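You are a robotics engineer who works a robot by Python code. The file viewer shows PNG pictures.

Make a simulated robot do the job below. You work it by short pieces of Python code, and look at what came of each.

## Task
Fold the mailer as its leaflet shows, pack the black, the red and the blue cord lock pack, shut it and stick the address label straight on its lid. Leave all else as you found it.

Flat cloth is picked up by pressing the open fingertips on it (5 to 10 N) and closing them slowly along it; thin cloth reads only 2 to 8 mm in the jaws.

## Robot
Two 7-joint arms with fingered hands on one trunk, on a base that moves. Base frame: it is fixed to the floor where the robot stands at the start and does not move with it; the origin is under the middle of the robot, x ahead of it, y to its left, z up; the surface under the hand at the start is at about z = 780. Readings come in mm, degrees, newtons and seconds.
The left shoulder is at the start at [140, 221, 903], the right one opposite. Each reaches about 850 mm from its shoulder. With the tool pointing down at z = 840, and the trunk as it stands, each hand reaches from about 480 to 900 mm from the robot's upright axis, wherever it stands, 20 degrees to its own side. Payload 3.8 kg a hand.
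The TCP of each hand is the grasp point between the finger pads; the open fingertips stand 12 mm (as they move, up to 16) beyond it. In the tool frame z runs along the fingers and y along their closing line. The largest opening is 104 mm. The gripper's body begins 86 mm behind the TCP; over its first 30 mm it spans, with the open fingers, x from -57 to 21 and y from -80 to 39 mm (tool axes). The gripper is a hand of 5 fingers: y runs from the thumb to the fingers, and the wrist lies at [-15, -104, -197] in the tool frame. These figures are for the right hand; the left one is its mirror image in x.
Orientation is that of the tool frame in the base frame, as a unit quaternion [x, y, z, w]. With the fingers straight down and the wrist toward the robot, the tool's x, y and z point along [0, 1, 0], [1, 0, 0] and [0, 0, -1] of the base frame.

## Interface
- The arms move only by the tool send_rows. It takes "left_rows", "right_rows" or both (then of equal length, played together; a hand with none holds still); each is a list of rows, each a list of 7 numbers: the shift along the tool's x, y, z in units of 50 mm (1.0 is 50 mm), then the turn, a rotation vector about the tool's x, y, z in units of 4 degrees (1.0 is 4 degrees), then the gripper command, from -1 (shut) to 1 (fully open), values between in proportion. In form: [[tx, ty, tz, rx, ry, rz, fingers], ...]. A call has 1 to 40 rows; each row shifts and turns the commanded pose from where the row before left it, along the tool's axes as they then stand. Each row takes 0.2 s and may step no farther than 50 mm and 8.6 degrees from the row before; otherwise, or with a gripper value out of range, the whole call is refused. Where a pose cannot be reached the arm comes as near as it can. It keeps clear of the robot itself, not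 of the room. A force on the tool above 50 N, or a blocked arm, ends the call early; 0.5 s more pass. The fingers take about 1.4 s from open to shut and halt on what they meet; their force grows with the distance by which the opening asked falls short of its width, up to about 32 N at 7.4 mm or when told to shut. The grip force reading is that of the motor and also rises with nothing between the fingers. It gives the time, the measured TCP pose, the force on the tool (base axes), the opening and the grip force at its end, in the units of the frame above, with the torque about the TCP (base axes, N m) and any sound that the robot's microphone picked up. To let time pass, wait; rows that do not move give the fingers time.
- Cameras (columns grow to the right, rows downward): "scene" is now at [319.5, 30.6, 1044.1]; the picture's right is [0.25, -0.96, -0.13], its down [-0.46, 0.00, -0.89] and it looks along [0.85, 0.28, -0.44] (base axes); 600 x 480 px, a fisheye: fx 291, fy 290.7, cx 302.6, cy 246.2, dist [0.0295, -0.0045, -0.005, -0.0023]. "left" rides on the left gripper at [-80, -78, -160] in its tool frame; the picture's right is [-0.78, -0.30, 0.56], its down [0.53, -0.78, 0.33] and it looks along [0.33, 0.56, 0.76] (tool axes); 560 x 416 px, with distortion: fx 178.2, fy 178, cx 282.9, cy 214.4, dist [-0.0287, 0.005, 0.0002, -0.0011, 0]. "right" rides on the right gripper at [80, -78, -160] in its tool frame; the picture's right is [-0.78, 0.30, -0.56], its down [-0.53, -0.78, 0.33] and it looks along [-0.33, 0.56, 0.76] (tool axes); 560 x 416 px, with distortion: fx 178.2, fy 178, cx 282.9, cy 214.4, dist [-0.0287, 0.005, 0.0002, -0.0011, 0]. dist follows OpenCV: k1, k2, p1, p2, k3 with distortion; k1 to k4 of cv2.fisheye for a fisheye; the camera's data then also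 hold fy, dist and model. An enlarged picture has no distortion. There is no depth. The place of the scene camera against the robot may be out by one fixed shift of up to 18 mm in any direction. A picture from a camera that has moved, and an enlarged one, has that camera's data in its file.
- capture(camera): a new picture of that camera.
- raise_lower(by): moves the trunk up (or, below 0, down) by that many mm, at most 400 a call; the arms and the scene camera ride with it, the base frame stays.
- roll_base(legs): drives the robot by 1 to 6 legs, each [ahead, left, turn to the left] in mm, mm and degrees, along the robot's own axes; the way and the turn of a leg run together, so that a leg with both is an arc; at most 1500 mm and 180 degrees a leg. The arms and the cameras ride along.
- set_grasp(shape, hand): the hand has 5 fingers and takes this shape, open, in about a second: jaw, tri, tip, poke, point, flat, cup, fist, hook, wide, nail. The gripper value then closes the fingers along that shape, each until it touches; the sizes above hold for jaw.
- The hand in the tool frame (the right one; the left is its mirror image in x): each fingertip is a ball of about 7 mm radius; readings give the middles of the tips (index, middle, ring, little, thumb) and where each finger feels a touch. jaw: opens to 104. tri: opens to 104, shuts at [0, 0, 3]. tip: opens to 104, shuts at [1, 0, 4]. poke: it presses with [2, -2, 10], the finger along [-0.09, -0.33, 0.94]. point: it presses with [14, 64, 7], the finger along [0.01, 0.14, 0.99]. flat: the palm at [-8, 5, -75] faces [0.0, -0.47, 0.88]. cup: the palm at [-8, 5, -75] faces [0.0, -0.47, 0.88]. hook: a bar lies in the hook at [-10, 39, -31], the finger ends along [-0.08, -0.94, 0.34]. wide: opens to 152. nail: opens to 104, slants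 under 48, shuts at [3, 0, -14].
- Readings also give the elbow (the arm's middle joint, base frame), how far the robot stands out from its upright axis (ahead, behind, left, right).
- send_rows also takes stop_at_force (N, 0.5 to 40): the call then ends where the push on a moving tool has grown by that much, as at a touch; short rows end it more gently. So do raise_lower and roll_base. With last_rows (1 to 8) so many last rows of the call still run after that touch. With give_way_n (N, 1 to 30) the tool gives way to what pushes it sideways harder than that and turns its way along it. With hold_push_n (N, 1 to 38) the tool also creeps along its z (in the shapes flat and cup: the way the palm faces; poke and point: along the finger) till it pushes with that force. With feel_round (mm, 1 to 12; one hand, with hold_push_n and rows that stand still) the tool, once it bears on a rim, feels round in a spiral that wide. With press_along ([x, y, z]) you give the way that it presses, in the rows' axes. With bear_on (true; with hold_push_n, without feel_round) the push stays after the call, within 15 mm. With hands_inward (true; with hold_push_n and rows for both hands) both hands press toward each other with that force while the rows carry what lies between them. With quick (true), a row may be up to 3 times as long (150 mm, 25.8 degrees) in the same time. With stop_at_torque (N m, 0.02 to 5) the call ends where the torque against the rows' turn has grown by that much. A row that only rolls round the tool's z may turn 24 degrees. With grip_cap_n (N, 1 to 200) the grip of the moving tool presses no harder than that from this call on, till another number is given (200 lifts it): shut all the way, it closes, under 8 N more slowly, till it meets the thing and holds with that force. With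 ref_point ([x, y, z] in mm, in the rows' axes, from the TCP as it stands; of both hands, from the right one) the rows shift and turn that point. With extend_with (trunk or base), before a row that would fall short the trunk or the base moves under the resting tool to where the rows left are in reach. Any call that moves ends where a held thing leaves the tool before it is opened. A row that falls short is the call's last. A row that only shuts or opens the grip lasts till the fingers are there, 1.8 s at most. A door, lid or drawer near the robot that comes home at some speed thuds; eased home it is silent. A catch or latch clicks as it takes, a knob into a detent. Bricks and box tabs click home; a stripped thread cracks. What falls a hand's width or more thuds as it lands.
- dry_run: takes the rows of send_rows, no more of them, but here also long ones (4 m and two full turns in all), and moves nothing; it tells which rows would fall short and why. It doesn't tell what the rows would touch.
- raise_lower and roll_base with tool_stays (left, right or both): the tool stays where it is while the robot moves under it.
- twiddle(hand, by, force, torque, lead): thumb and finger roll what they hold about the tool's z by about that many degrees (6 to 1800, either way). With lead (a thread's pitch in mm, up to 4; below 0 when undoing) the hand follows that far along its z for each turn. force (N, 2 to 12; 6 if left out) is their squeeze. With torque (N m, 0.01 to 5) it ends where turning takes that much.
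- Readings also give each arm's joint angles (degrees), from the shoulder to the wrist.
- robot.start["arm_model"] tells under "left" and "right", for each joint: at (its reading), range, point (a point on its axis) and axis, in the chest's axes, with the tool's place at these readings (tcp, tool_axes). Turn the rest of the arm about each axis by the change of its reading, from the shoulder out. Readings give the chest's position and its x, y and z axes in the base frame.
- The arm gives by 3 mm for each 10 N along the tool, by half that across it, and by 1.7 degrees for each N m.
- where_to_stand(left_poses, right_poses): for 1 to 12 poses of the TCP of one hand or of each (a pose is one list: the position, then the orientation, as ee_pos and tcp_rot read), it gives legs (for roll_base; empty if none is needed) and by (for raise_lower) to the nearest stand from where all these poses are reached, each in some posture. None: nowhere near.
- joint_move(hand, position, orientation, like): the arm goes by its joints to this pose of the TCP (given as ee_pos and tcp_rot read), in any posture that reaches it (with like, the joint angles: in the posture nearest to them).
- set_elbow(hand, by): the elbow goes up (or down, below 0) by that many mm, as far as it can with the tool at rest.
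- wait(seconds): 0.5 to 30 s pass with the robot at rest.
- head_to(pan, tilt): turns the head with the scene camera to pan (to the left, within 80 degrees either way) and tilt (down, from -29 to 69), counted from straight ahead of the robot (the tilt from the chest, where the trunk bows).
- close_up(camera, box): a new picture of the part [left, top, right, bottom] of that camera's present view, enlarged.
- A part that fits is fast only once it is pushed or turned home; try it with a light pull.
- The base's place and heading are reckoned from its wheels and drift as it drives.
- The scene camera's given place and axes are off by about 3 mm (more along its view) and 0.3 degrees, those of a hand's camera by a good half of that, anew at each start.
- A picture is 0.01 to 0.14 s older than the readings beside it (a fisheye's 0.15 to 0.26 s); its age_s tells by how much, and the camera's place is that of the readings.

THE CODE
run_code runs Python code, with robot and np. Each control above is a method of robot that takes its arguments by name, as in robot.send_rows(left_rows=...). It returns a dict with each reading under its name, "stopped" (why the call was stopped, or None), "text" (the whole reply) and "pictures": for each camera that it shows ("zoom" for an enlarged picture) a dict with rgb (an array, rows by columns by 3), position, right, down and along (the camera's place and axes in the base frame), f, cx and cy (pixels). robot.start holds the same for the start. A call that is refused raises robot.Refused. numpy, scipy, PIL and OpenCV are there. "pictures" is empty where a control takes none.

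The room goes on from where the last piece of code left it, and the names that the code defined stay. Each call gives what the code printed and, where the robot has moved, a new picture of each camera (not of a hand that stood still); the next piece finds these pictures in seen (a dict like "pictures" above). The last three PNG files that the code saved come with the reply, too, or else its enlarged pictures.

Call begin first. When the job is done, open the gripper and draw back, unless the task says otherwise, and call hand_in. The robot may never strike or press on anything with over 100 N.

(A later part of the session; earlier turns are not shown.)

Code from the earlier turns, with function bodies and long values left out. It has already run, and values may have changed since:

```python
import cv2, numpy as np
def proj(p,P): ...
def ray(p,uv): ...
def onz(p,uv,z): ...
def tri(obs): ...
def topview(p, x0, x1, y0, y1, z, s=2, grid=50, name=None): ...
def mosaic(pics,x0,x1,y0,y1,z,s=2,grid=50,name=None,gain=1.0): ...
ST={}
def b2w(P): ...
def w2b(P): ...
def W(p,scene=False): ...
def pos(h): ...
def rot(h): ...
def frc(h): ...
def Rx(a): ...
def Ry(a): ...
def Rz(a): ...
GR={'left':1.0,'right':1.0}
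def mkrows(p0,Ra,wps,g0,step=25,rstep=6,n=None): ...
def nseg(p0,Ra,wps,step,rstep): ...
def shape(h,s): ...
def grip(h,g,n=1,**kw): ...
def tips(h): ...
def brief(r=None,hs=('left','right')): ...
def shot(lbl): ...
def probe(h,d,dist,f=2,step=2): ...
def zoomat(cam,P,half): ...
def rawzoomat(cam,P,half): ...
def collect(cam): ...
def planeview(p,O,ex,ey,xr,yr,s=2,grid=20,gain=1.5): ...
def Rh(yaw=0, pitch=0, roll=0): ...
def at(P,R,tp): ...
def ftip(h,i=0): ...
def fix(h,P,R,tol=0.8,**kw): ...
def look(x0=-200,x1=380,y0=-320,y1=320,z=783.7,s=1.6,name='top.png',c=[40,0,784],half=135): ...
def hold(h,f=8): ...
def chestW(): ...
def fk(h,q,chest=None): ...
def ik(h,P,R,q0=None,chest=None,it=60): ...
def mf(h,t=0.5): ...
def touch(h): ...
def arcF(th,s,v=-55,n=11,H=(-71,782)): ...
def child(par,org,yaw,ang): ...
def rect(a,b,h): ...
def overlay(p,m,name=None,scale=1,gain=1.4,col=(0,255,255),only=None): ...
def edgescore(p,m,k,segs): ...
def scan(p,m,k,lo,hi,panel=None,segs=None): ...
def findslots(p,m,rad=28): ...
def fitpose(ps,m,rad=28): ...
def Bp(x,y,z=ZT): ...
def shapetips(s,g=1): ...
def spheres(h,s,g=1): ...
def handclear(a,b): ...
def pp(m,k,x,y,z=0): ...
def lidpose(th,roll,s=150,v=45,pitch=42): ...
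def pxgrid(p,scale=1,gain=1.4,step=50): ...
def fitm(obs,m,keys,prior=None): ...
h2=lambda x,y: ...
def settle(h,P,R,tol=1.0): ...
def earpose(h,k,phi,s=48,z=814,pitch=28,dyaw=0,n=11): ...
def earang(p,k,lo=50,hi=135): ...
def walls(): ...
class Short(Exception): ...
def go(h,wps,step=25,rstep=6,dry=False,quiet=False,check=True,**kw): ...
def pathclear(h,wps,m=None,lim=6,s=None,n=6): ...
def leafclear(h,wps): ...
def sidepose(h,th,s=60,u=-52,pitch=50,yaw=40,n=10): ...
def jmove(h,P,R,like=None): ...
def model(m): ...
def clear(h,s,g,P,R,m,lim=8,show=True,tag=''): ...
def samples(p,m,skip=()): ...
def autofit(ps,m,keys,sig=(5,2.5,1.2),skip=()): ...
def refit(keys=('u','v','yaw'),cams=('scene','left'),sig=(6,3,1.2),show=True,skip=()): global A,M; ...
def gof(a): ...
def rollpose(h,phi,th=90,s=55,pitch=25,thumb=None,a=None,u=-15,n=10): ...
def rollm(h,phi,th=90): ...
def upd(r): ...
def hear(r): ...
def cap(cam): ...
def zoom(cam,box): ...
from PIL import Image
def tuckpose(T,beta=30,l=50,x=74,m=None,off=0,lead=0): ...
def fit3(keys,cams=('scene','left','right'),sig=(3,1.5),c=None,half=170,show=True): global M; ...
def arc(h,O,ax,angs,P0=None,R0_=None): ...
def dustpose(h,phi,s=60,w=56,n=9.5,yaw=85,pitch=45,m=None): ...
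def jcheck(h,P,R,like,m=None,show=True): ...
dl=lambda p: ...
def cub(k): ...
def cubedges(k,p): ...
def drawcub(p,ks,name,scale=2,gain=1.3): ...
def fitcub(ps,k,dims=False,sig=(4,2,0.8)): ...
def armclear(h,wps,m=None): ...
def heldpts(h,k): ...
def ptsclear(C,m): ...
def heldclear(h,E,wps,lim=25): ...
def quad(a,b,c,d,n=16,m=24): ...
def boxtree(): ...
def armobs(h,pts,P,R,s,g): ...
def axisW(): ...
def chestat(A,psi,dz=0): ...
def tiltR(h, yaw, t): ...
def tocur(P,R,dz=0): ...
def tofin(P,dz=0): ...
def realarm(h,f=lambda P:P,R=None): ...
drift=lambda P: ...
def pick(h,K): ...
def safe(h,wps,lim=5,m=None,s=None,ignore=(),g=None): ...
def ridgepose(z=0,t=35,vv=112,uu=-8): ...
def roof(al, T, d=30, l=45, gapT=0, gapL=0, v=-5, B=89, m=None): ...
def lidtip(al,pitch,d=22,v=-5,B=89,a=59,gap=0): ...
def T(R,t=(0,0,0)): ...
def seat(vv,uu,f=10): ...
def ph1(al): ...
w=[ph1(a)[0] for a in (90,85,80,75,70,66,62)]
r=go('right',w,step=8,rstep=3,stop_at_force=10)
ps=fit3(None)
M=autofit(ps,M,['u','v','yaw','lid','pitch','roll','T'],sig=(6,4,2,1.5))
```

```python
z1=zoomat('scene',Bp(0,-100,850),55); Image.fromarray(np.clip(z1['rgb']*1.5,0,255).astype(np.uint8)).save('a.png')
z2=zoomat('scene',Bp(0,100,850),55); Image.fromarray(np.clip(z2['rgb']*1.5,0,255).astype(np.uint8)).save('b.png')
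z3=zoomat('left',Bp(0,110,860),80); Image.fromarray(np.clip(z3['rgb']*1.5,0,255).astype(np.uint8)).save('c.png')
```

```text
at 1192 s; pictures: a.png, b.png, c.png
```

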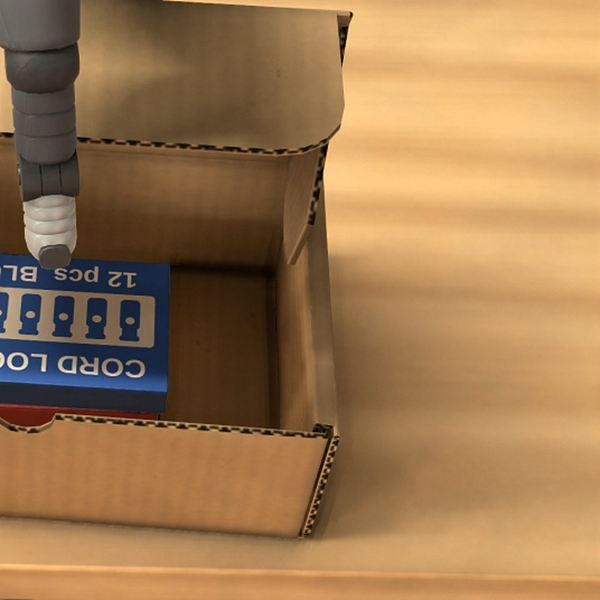

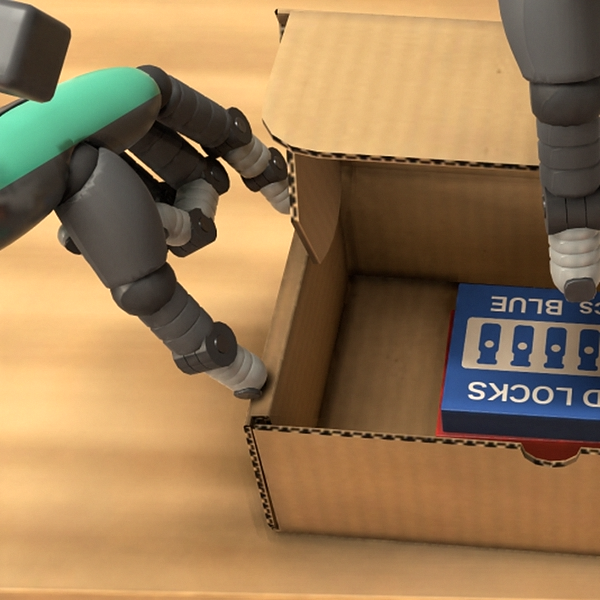

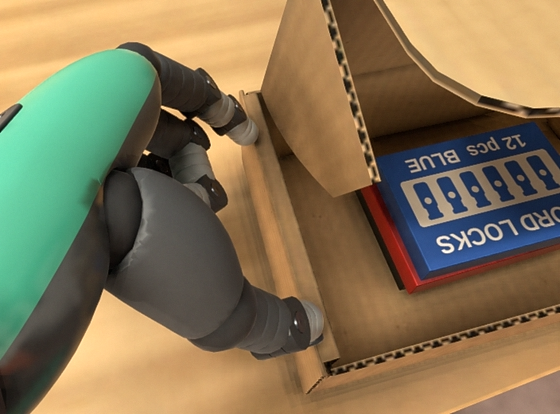

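```python
M.update(u=-48.5,v=75.5,yaw=-3.6)
w=[lidtip(al,pi,d=d,v=-3)[0] for al,pi,d in ((61,-5,27),(55,-3,29),(48,-1,31),(42,0,33))]
print([x[0].round(1) for x in w])
r=go('right',w,step=6,rstep=3,stop_at_force=10); brief(r)
M=lidtip(42,0)[1]; M['T']=58
ps=fit3(['u','v','yaw','lid','T'],sig=(5,3,1.5))
print(tips('left').round(1), tips('right').round(1))
```

```text
[array([-81.7,  74.6, 962. ]), array([-90.8,  75.2, 953.2]), array([-100.3,   75.8,  942.4]), array([-107.2,   76.2,  933.1])]
right pos [-107.05   77.42  935.4 ] F [2.4  0.25 1.3 ] w 100.6 gf 0.1 jaw
   left_still pressing with : 10
   left_touch : [None, None, None, None, [-1.0, -50.6, 11.0]]
   right_touch : [[6.0, 47.1, 8.1], None, None, None, None]
   right joints allow a turn about the tool's z of : [100.0, -230.0]
   err [0.1  1.24 2.31] 0.3 deg
left pos [-47.17 194.72 865.6 ] F [-0.16  3.95  9.6 ] w 77.1 gf 0.1 tip
right pos [-107.05   77.42  935.4 ] F [2.4  0.25 1.3 ] w 100.6 gf 0.1 jaw
   left_still pressing with : 10
   left_touch : [None, None, None, None, [-1.0, -50.6, 11.0]]
   right_touch : [[6.0, 47.1, 8.1], None, None, None, None]
   right joints allow a turn about the tool's z of : [100.0, -230.0]
{'u': -54.0, 'v': 70.4, 'yaw': -6.9, 'lid': 49.5, 'T': 57.1} score 0.066
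[[ -1.9 191.9 861.9]
 [-50.3 229.  899.2]
 [-53.3 247.3 896.8]
 [-53.4 260.7 895.6]
 [-93.1 193.4 864.3]] [[ -55.4   80.7  930.8]
 [ -48.    63.1  930.8]
 [ -49.2   45.2  936. ]
 [ -55.3   31.9  953.6]
 [-167.6   80.6  933.6]]
at 1195 s; pictures: scene, right, a.png, b.png, c.png
```

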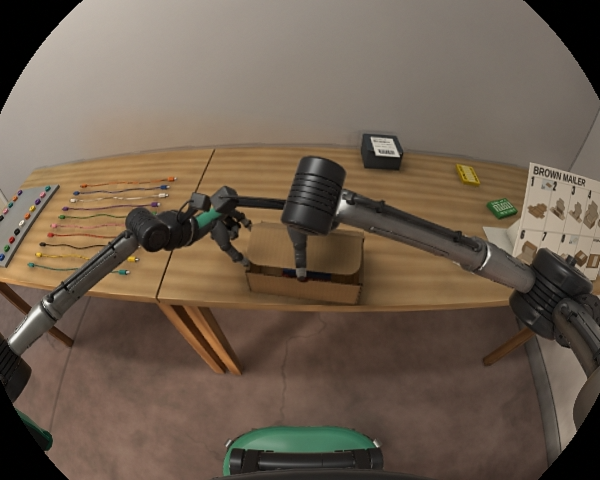

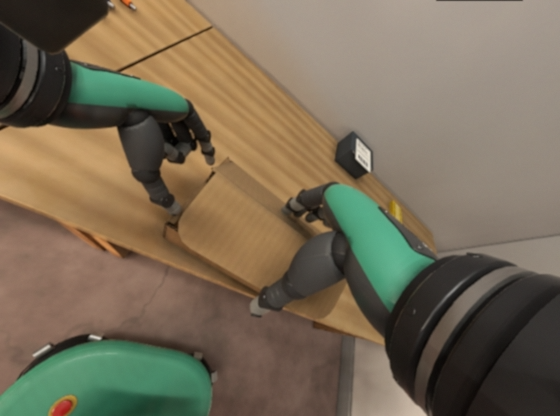

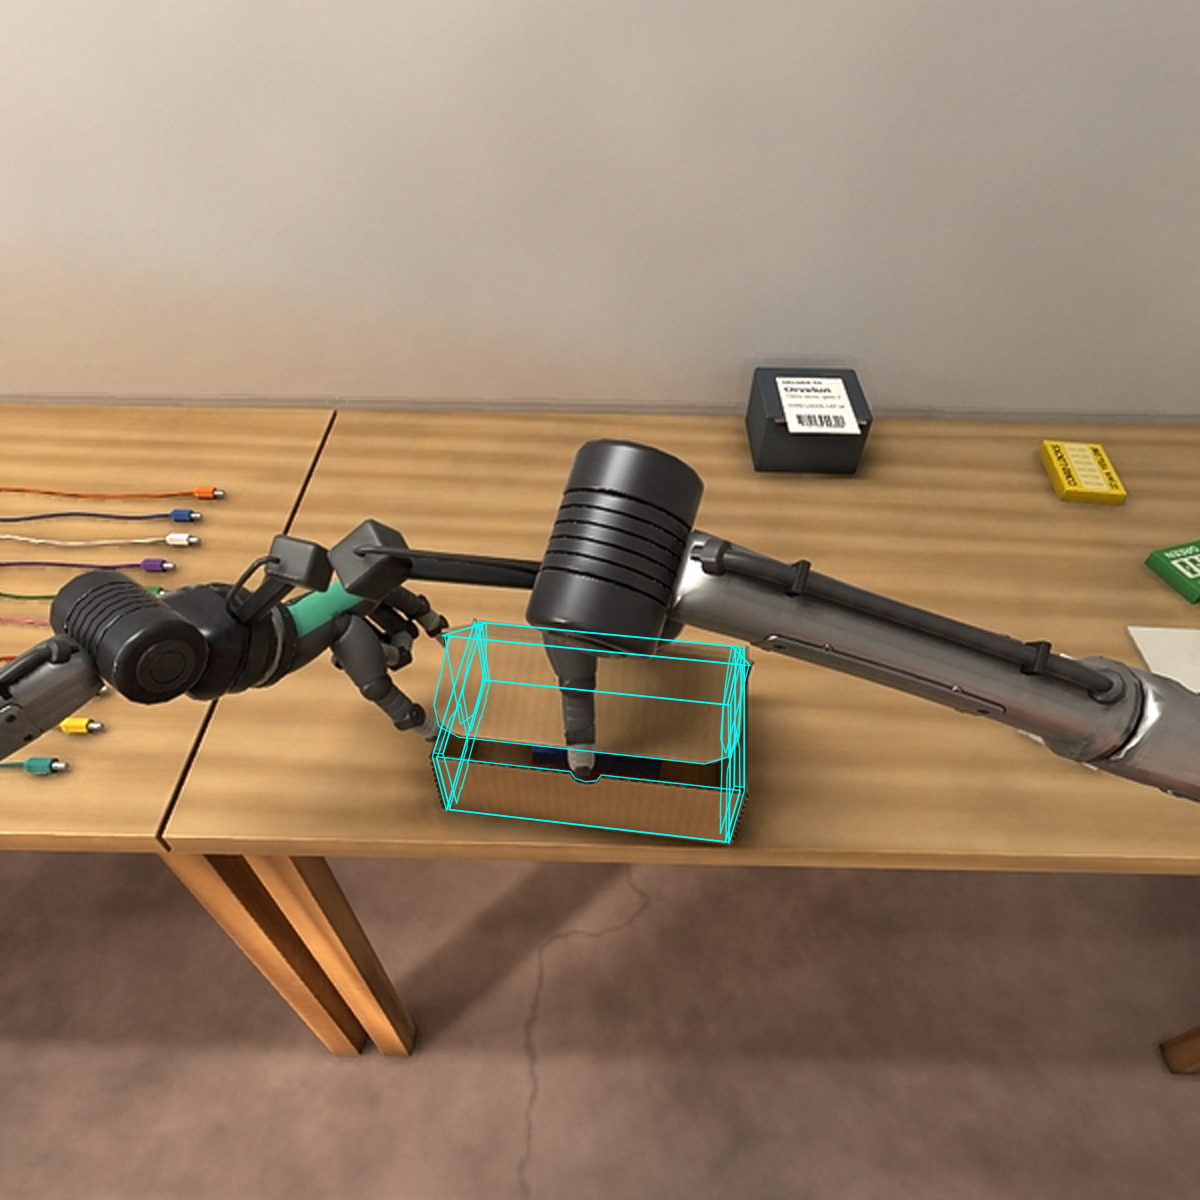

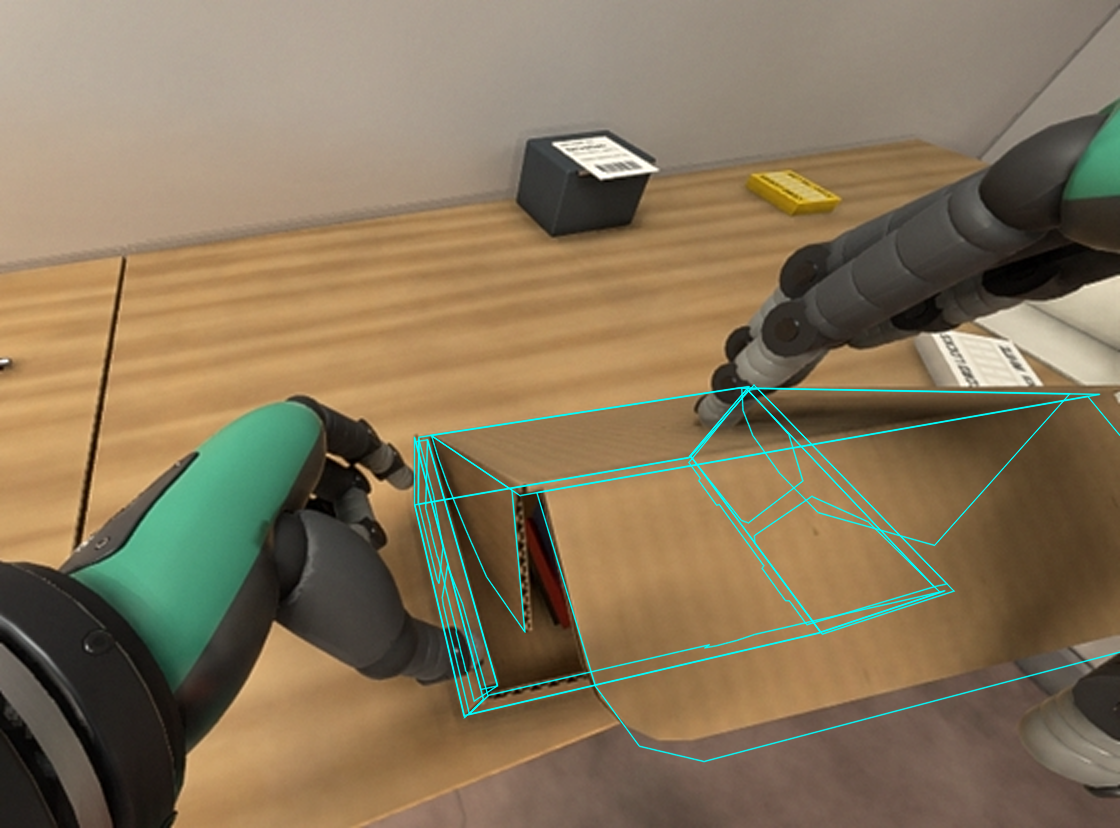

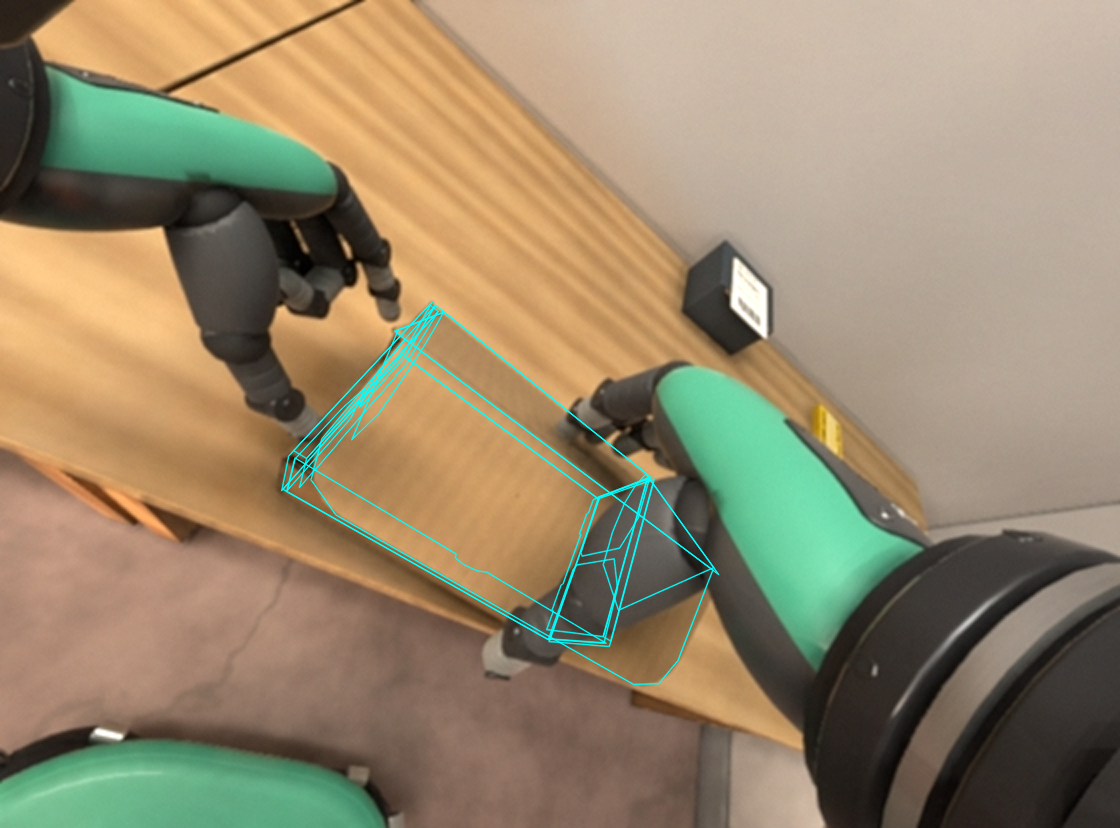

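```python
p=pos('left')
try:
    go('left',[(p+[0,4,14],None),(p+[0,30,20],None)],step=6)
except Exception as e: print(e)
if np.linalg.norm(pos('left')-(p+[0,30,20]))>4: go('left',[(p+[0,30,20],None)],step=10)
r=upd(robot.wait(seconds=0.5)); brief(r)
ps=fit3(['u','v','yaw','lid','T'],sig=(5,3,1.5))
print(tips('right').round(1))
```

```text
left pos [-47.31 221.22 879.9 ] F [-0.57  0.82  0.3 ] w 78.6 gf 0.0 tip
   right_touch : [[6.4, 45.7, 8.3], None, None, None, None]
   left joints allow a turn about the tool's z of : [170.0, -160.0]
   err [-0.14 -3.5  -5.7 ] 0.6 deg
left pos [-49.14 225.2  888.2 ] F [-0.44 -0.06 -0.5 ] w 78.6 gf 0.0 tip
   right_touch : [[6.2, 45.7, 8.2], None, None, None, None]
   left joints allow a turn about the tool's z of : [170.0, -160.0]
   err [-1.98  0.48  2.6 ] 0.1 deg
left pos [-49.33 225.26 888.  ] F [0.22 0.03 0.5 ] w 78.6 gf 0.1 tip
right pos [-104.84   77.74  934.2 ] F [1.17 0.66 0.5 ] w 101.2 gf 0.0 jaw
   left_mean force : [0.07, -0.07, 0.16]
   right_mean force : [0.65, -0.2, 1.4]
   right_touch : [[5.4, 47.4, 8.4], None, None, None, None]
{'u': -56.0, 'v': 72.3, 'yaw': -6.5, 'lid': 48.1, 'T': 64.8} score 0.064
[[ -54.3   81.3  928.7]
 [ -45.8   63.5  929.5]
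 [ -47.    45.5  934.6]
 [ -51.6   31.3  952.2]
 [-165.4   80.9  932.6]]
at 1198 s; pictures: scene, left, a.png, b.png, c.png
```

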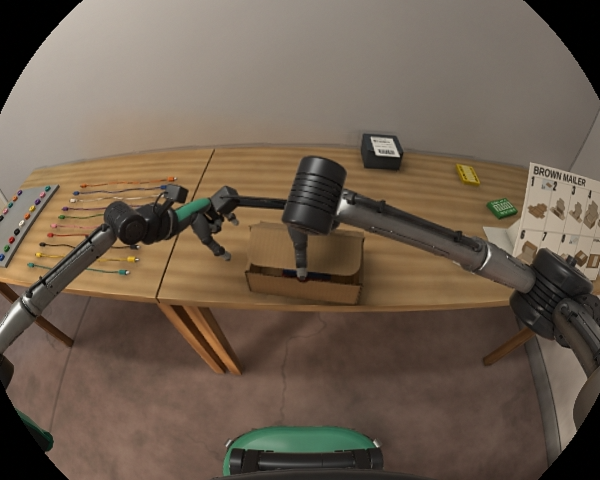

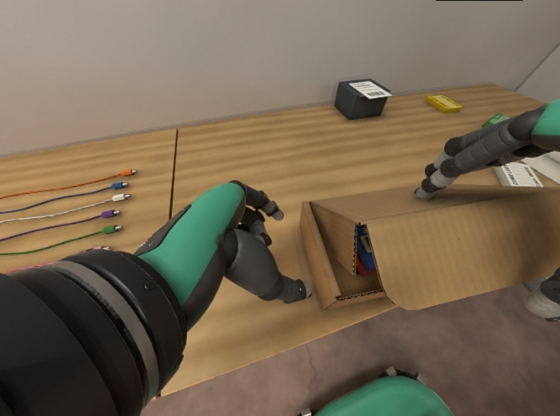

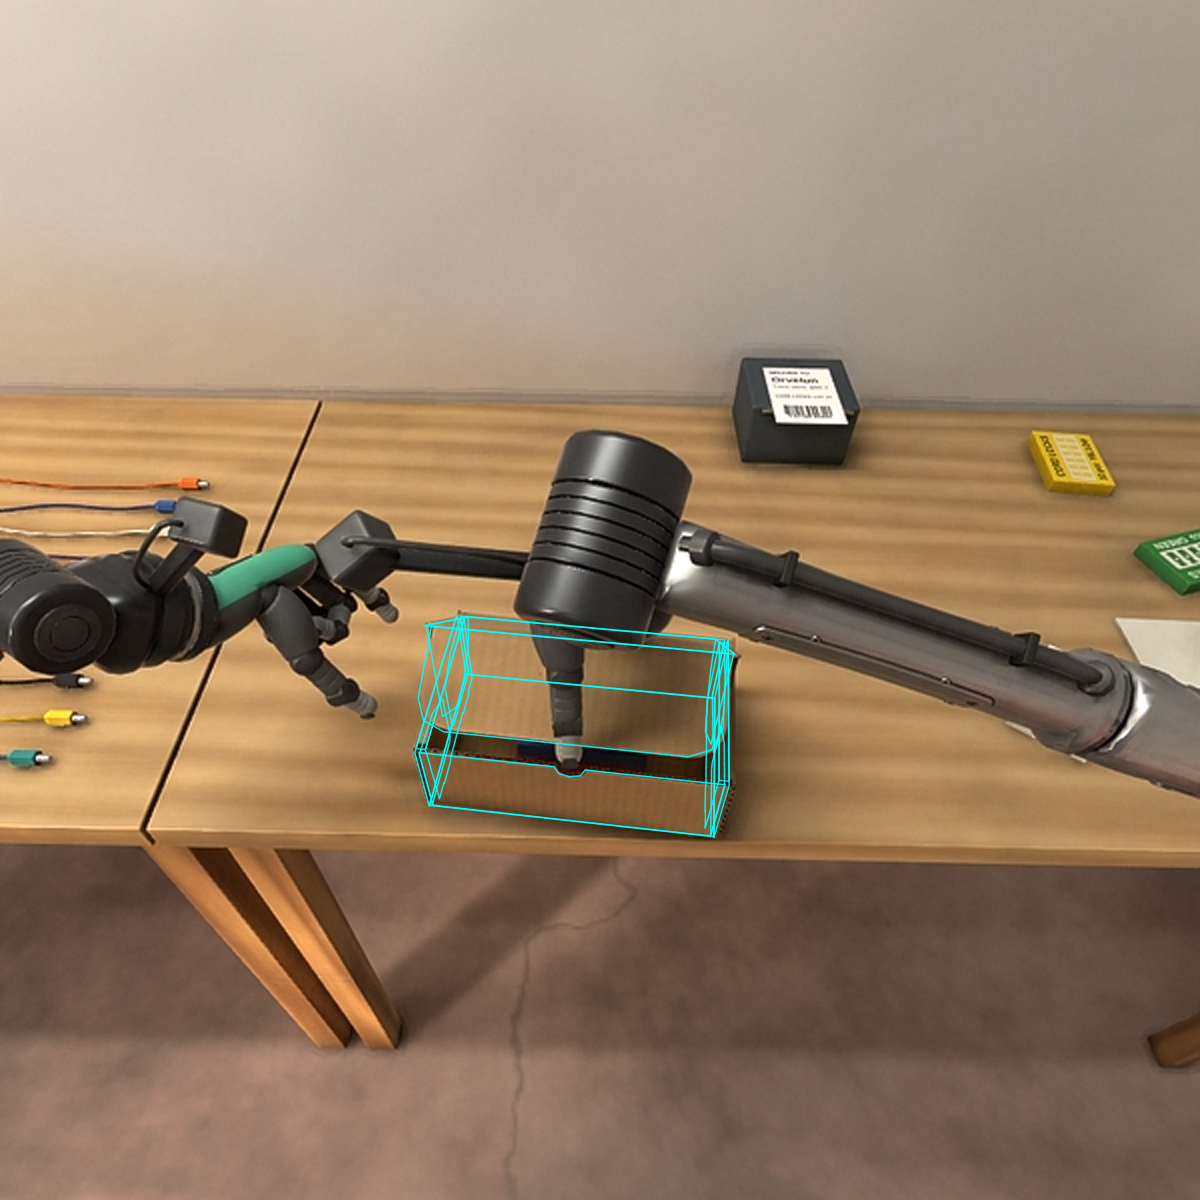

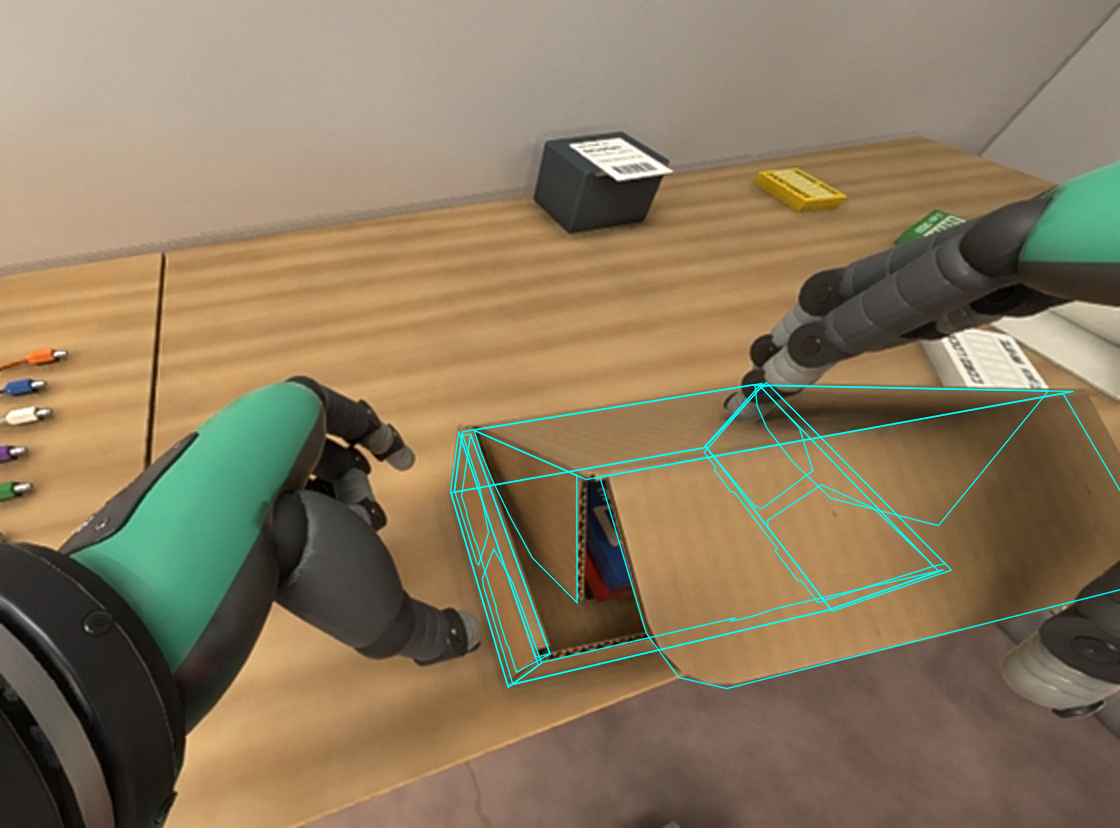

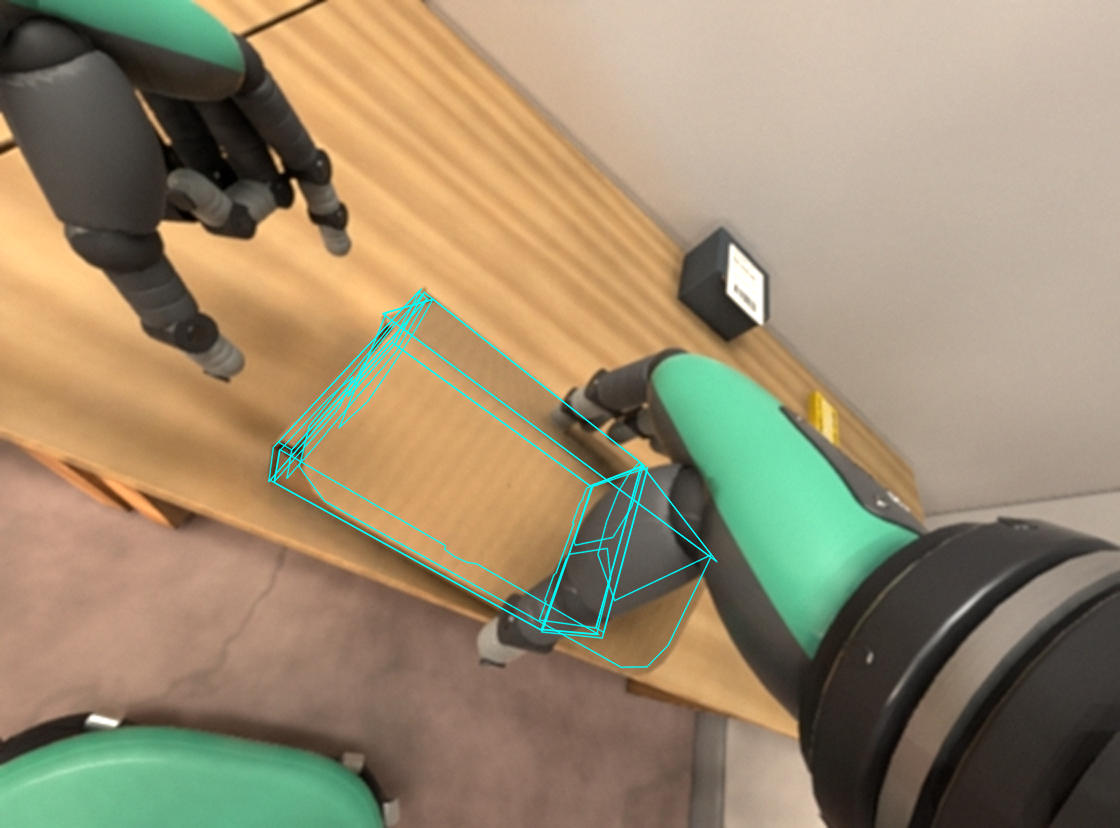

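```python
M.update(u=-55.5,v=71.5,yaw=-6.6)
seq=[(42,63,4),(42,72,0),(42,82,0),(42,92,0),(41,102,0),(40,111,0)]
w=[]
for al,Tk,gp in seq:
    (P,R,g),m,a,pi=roof(al,Tk,d=32,l=45,gapT=gp,v=3); w.append((P,R,g))
    print(al,Tk,P.round(1),'a %.1f pitch %.1f g %.2f'%(a,pi,g),'tuck tip',pp(m,'T',0,70).round(1)); clear('right','jaw',g,P,R,m,lim=10)
    print(handclear((ST['left_shape'],GR['left'],pos('left'),rot('left')),('jaw',g,P,R)))
print('front wall top',pp(M,'F',0,74))
go('right',w,dry=True)
```

```text
42 63 [-92.7  78.8 939. ] a 38.4 pitch -8.0 g 0.21 tuck tip [-150.    82.4  920.3]
 lid:midT- -1 T:thT- 4
(51, 'cam', 'cam')
42 72 [-91.6  78.7 933.7] a 36.3 pitch 0.0 g 0.13 tuck tip [-145.3   81.9  910.4]
 lid:midT- -1 T:thT- -0
(48, 'cam', 'cam')
42 82 [-90.3  78.5 930.1] a 34.9 pitch 6.0 g 0.07 tuck tip [-138.4   81.1  900.4]
 lid:midT- -1 T:thT- -0
(50, 'cam', 'cam')
42 92 [-88.4  78.3 926.7] a 33.2 pitch 12.1 g 0.01 tuck tip [-129.8   80.1  891.7]
 lid:midT- -1 T:thT- -0
(55, 'cam', 'cam')
41 102 [-87.2  78.2 922. ] a 31.2 pitch 19.3 g -0.07 tuck tip [-120.3   79.   882.4]
 lid:midT- -1 T:thT- -0
(67, 'cam', 'cam')
40 111 [-85.7  78.  918. ] a 29.3 pitch 26.0 g -0.14 tuck tip [-110.8   77.9  875.6]
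 lid:midT- -1 T:thT- -0
(80, 'cam', 'cam')
front wall top [-123.55   79.37  855.7 ]
every row is in reach
at 1198 s; pictures: scene
```

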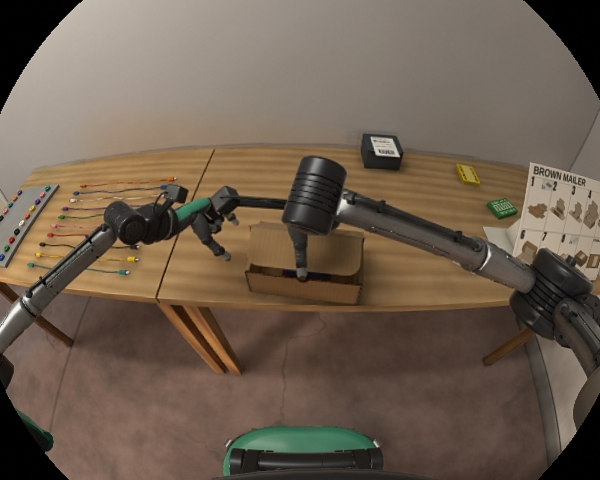

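```python
r=go('right',w[1:2],step=2,rstep=2); 
r=go('right',w[2:4],step=2,rstep=1.5); brief(r)
M=roof(42,92)[1]
ps=fit3(['u','v','yaw','lid','T'],sig=(5,3,1.5))
print(tips('right').round(1))
```

```text
right pos [-95.92  77.62 933.5 ] F [-0.25 -0.13  2.4 ] w 88.7 gf 5.1 jaw
   right_touch : [[6.1, 39.8, 9.4], None, None, None, [-1.4, -44.2, 10.5]]
   right joints allow a turn about the tool's z of : [100.0, -230.0]
   err [-4.34 -1.08 -0.24] 0.2 deg
right pos [-83.43  78.42 927.2 ] F [-0.79 -0.47  2.4 ] w 63.6 gf 4.7 jaw
   right_touch : [[6.4, 30.9, 7.7], None, [-27.0, 28.8, 3.0], None, [0.4, -35.5, 7.7]]
   right joints allow a turn about the tool's z of : [30.0, -240.0]
   err [5.01 0.09 0.48] 0.2 deg
left pos [-49.56 225.23 888.1 ] F [-0.06 -0.19  0.1 ] w 78.6 gf 0.0 tip
right pos [-83.43  78.42 927.2 ] F [-0.79 -0.47  2.4 ] w 63.6 gf 4.7 jaw
   right_touch : [[6.4, 30.9, 7.7], None, [-27.0, 28.8, 3.0], None, [0.4, -35.5, 7.7]]
   right joints allow a turn about the tool's z of : [30.0, -240.0]
{'u': -56.8, 'v': 65.8, 'yaw': -7.8, 'lid': 45.3, 'T': 92.2} score 0.058
[[ -47.1   80.6  930.7]
 [ -44.5   63.6  931.8]
 [ -53.9   47.7  933.9]
 [ -56.5   32.4  945.5]
 [-121.8   82.6  915.9]]
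at 1202 s; pictures: scene, right, a.png, b.png, c.png
```

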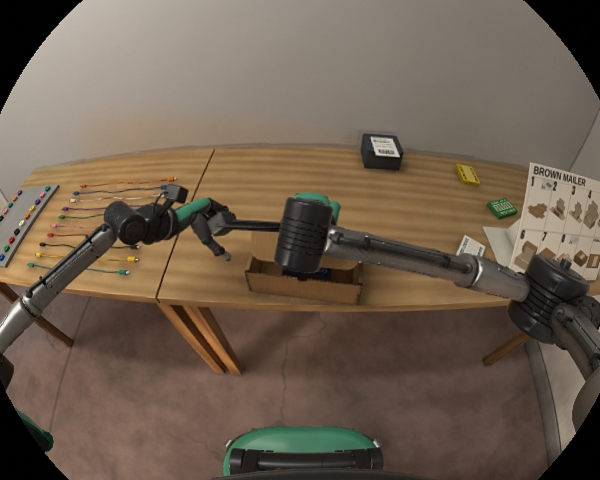

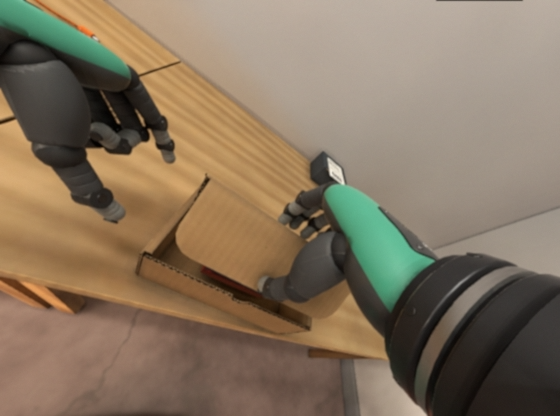

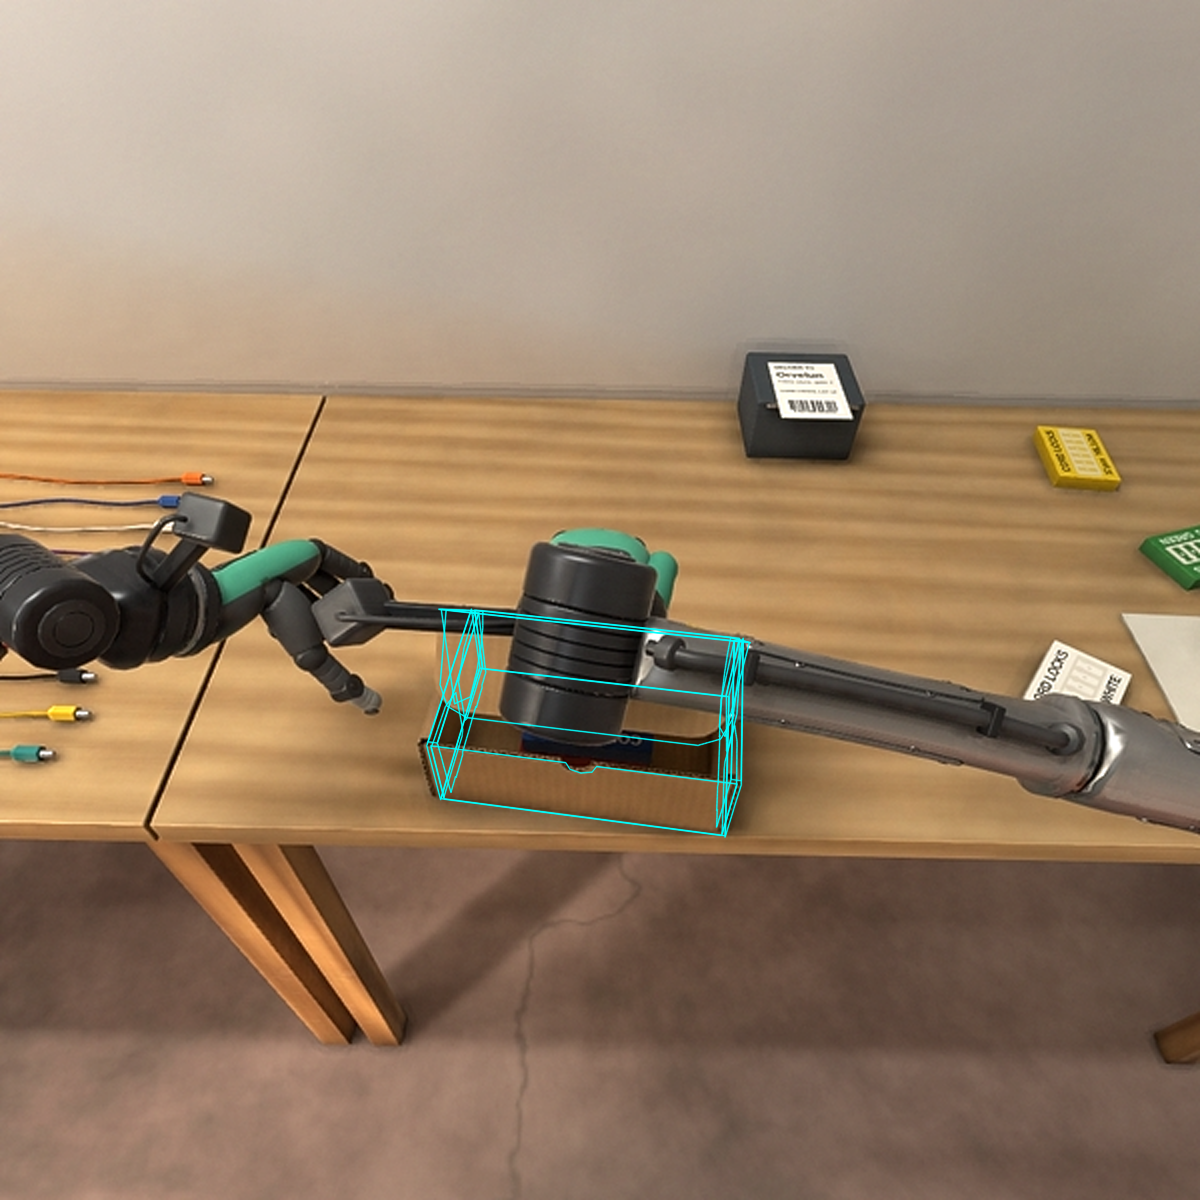

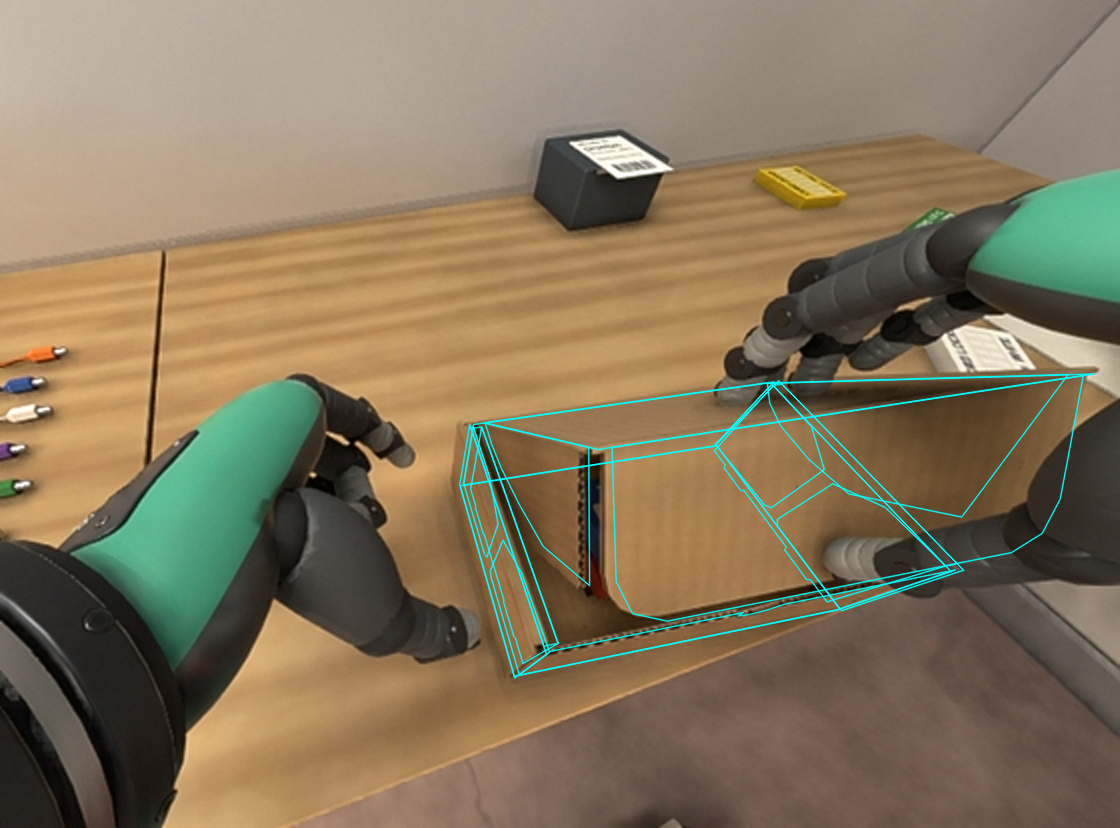

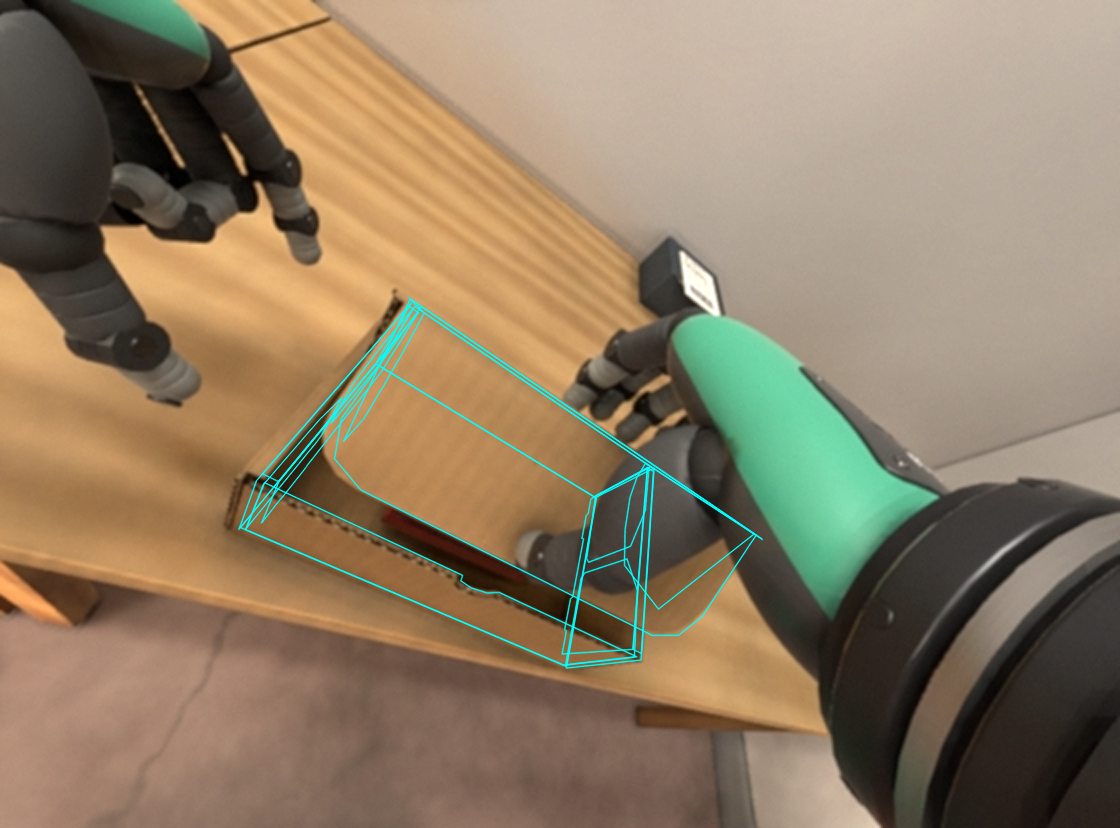

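```python
M.update(u=-55.5,v=71.5,yaw=-6.9,lid=46,T=95)
M=autofit(ps,M,['u','v','yaw','lid','T'],sig=(1.5,1))
w=[roof(al,Tk,d=33,l=45,v=3)[0] for al,Tk in ((42,102),(40,111))]
r=go('right',w,step=2,rstep=1.5); brief(r)
M=roof(40,111)[1]
ps=fit3(['u','v','yaw','lid','T'],sig=(2,1.2))
print(tips('right').round(1), pp(M,'T',0,70),pp(M,'F',0,74))
```

```text
{'u': -56.2, 'v': 73.1, 'yaw': -7.3, 'lid': 43.7, 'T': 87.0} score 0.052
right pos [-87.42  81.32 917.  ] F [-0.51 -0.25  1.2 ] w 45.1 gf 2.1 jaw
   right_touch : [[6.1, 23.7, 5.8], None, None, None, [-0.6, -26.6, 7.8]]
   right joints allow a turn about the tool's z of : [30.0, -270.0]
   err [-1.52  1.4  -0.75] 0.5 deg
left pos [-49.4  225.39 887.9 ] F [-0.28  0.09 -0.2 ] w 78.6 gf 0.1 tip
right pos [-87.42  81.32 917.  ] F [-0.51 -0.25  1.2 ] w 45.1 gf 2.1 jaw
   right_touch : [[6.1, 23.7, 5.8], None, None, None, [-0.6, -26.6, 7.8]]
   right joints allow a turn about the tool's z of : [30.0, -270.0]
{'u': -56.2, 'v': 73.5, 'yaw': -7.0, 'lid': 51.7, 'T': 106.8} score 0.061
[[ -59.7   83.5  924.9]
 [ -59.3   66.6  926.3]
 [ -65.8   51.   929.1]
 [ -75.7   36.5  938.3]
 [-115.2   84.7  900.9]] [-116.44   80.9   875.89] [-124.19   81.85  855.7 ]
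at 1205 s; pictures: scene, right, a.png, b.png, c.png
```

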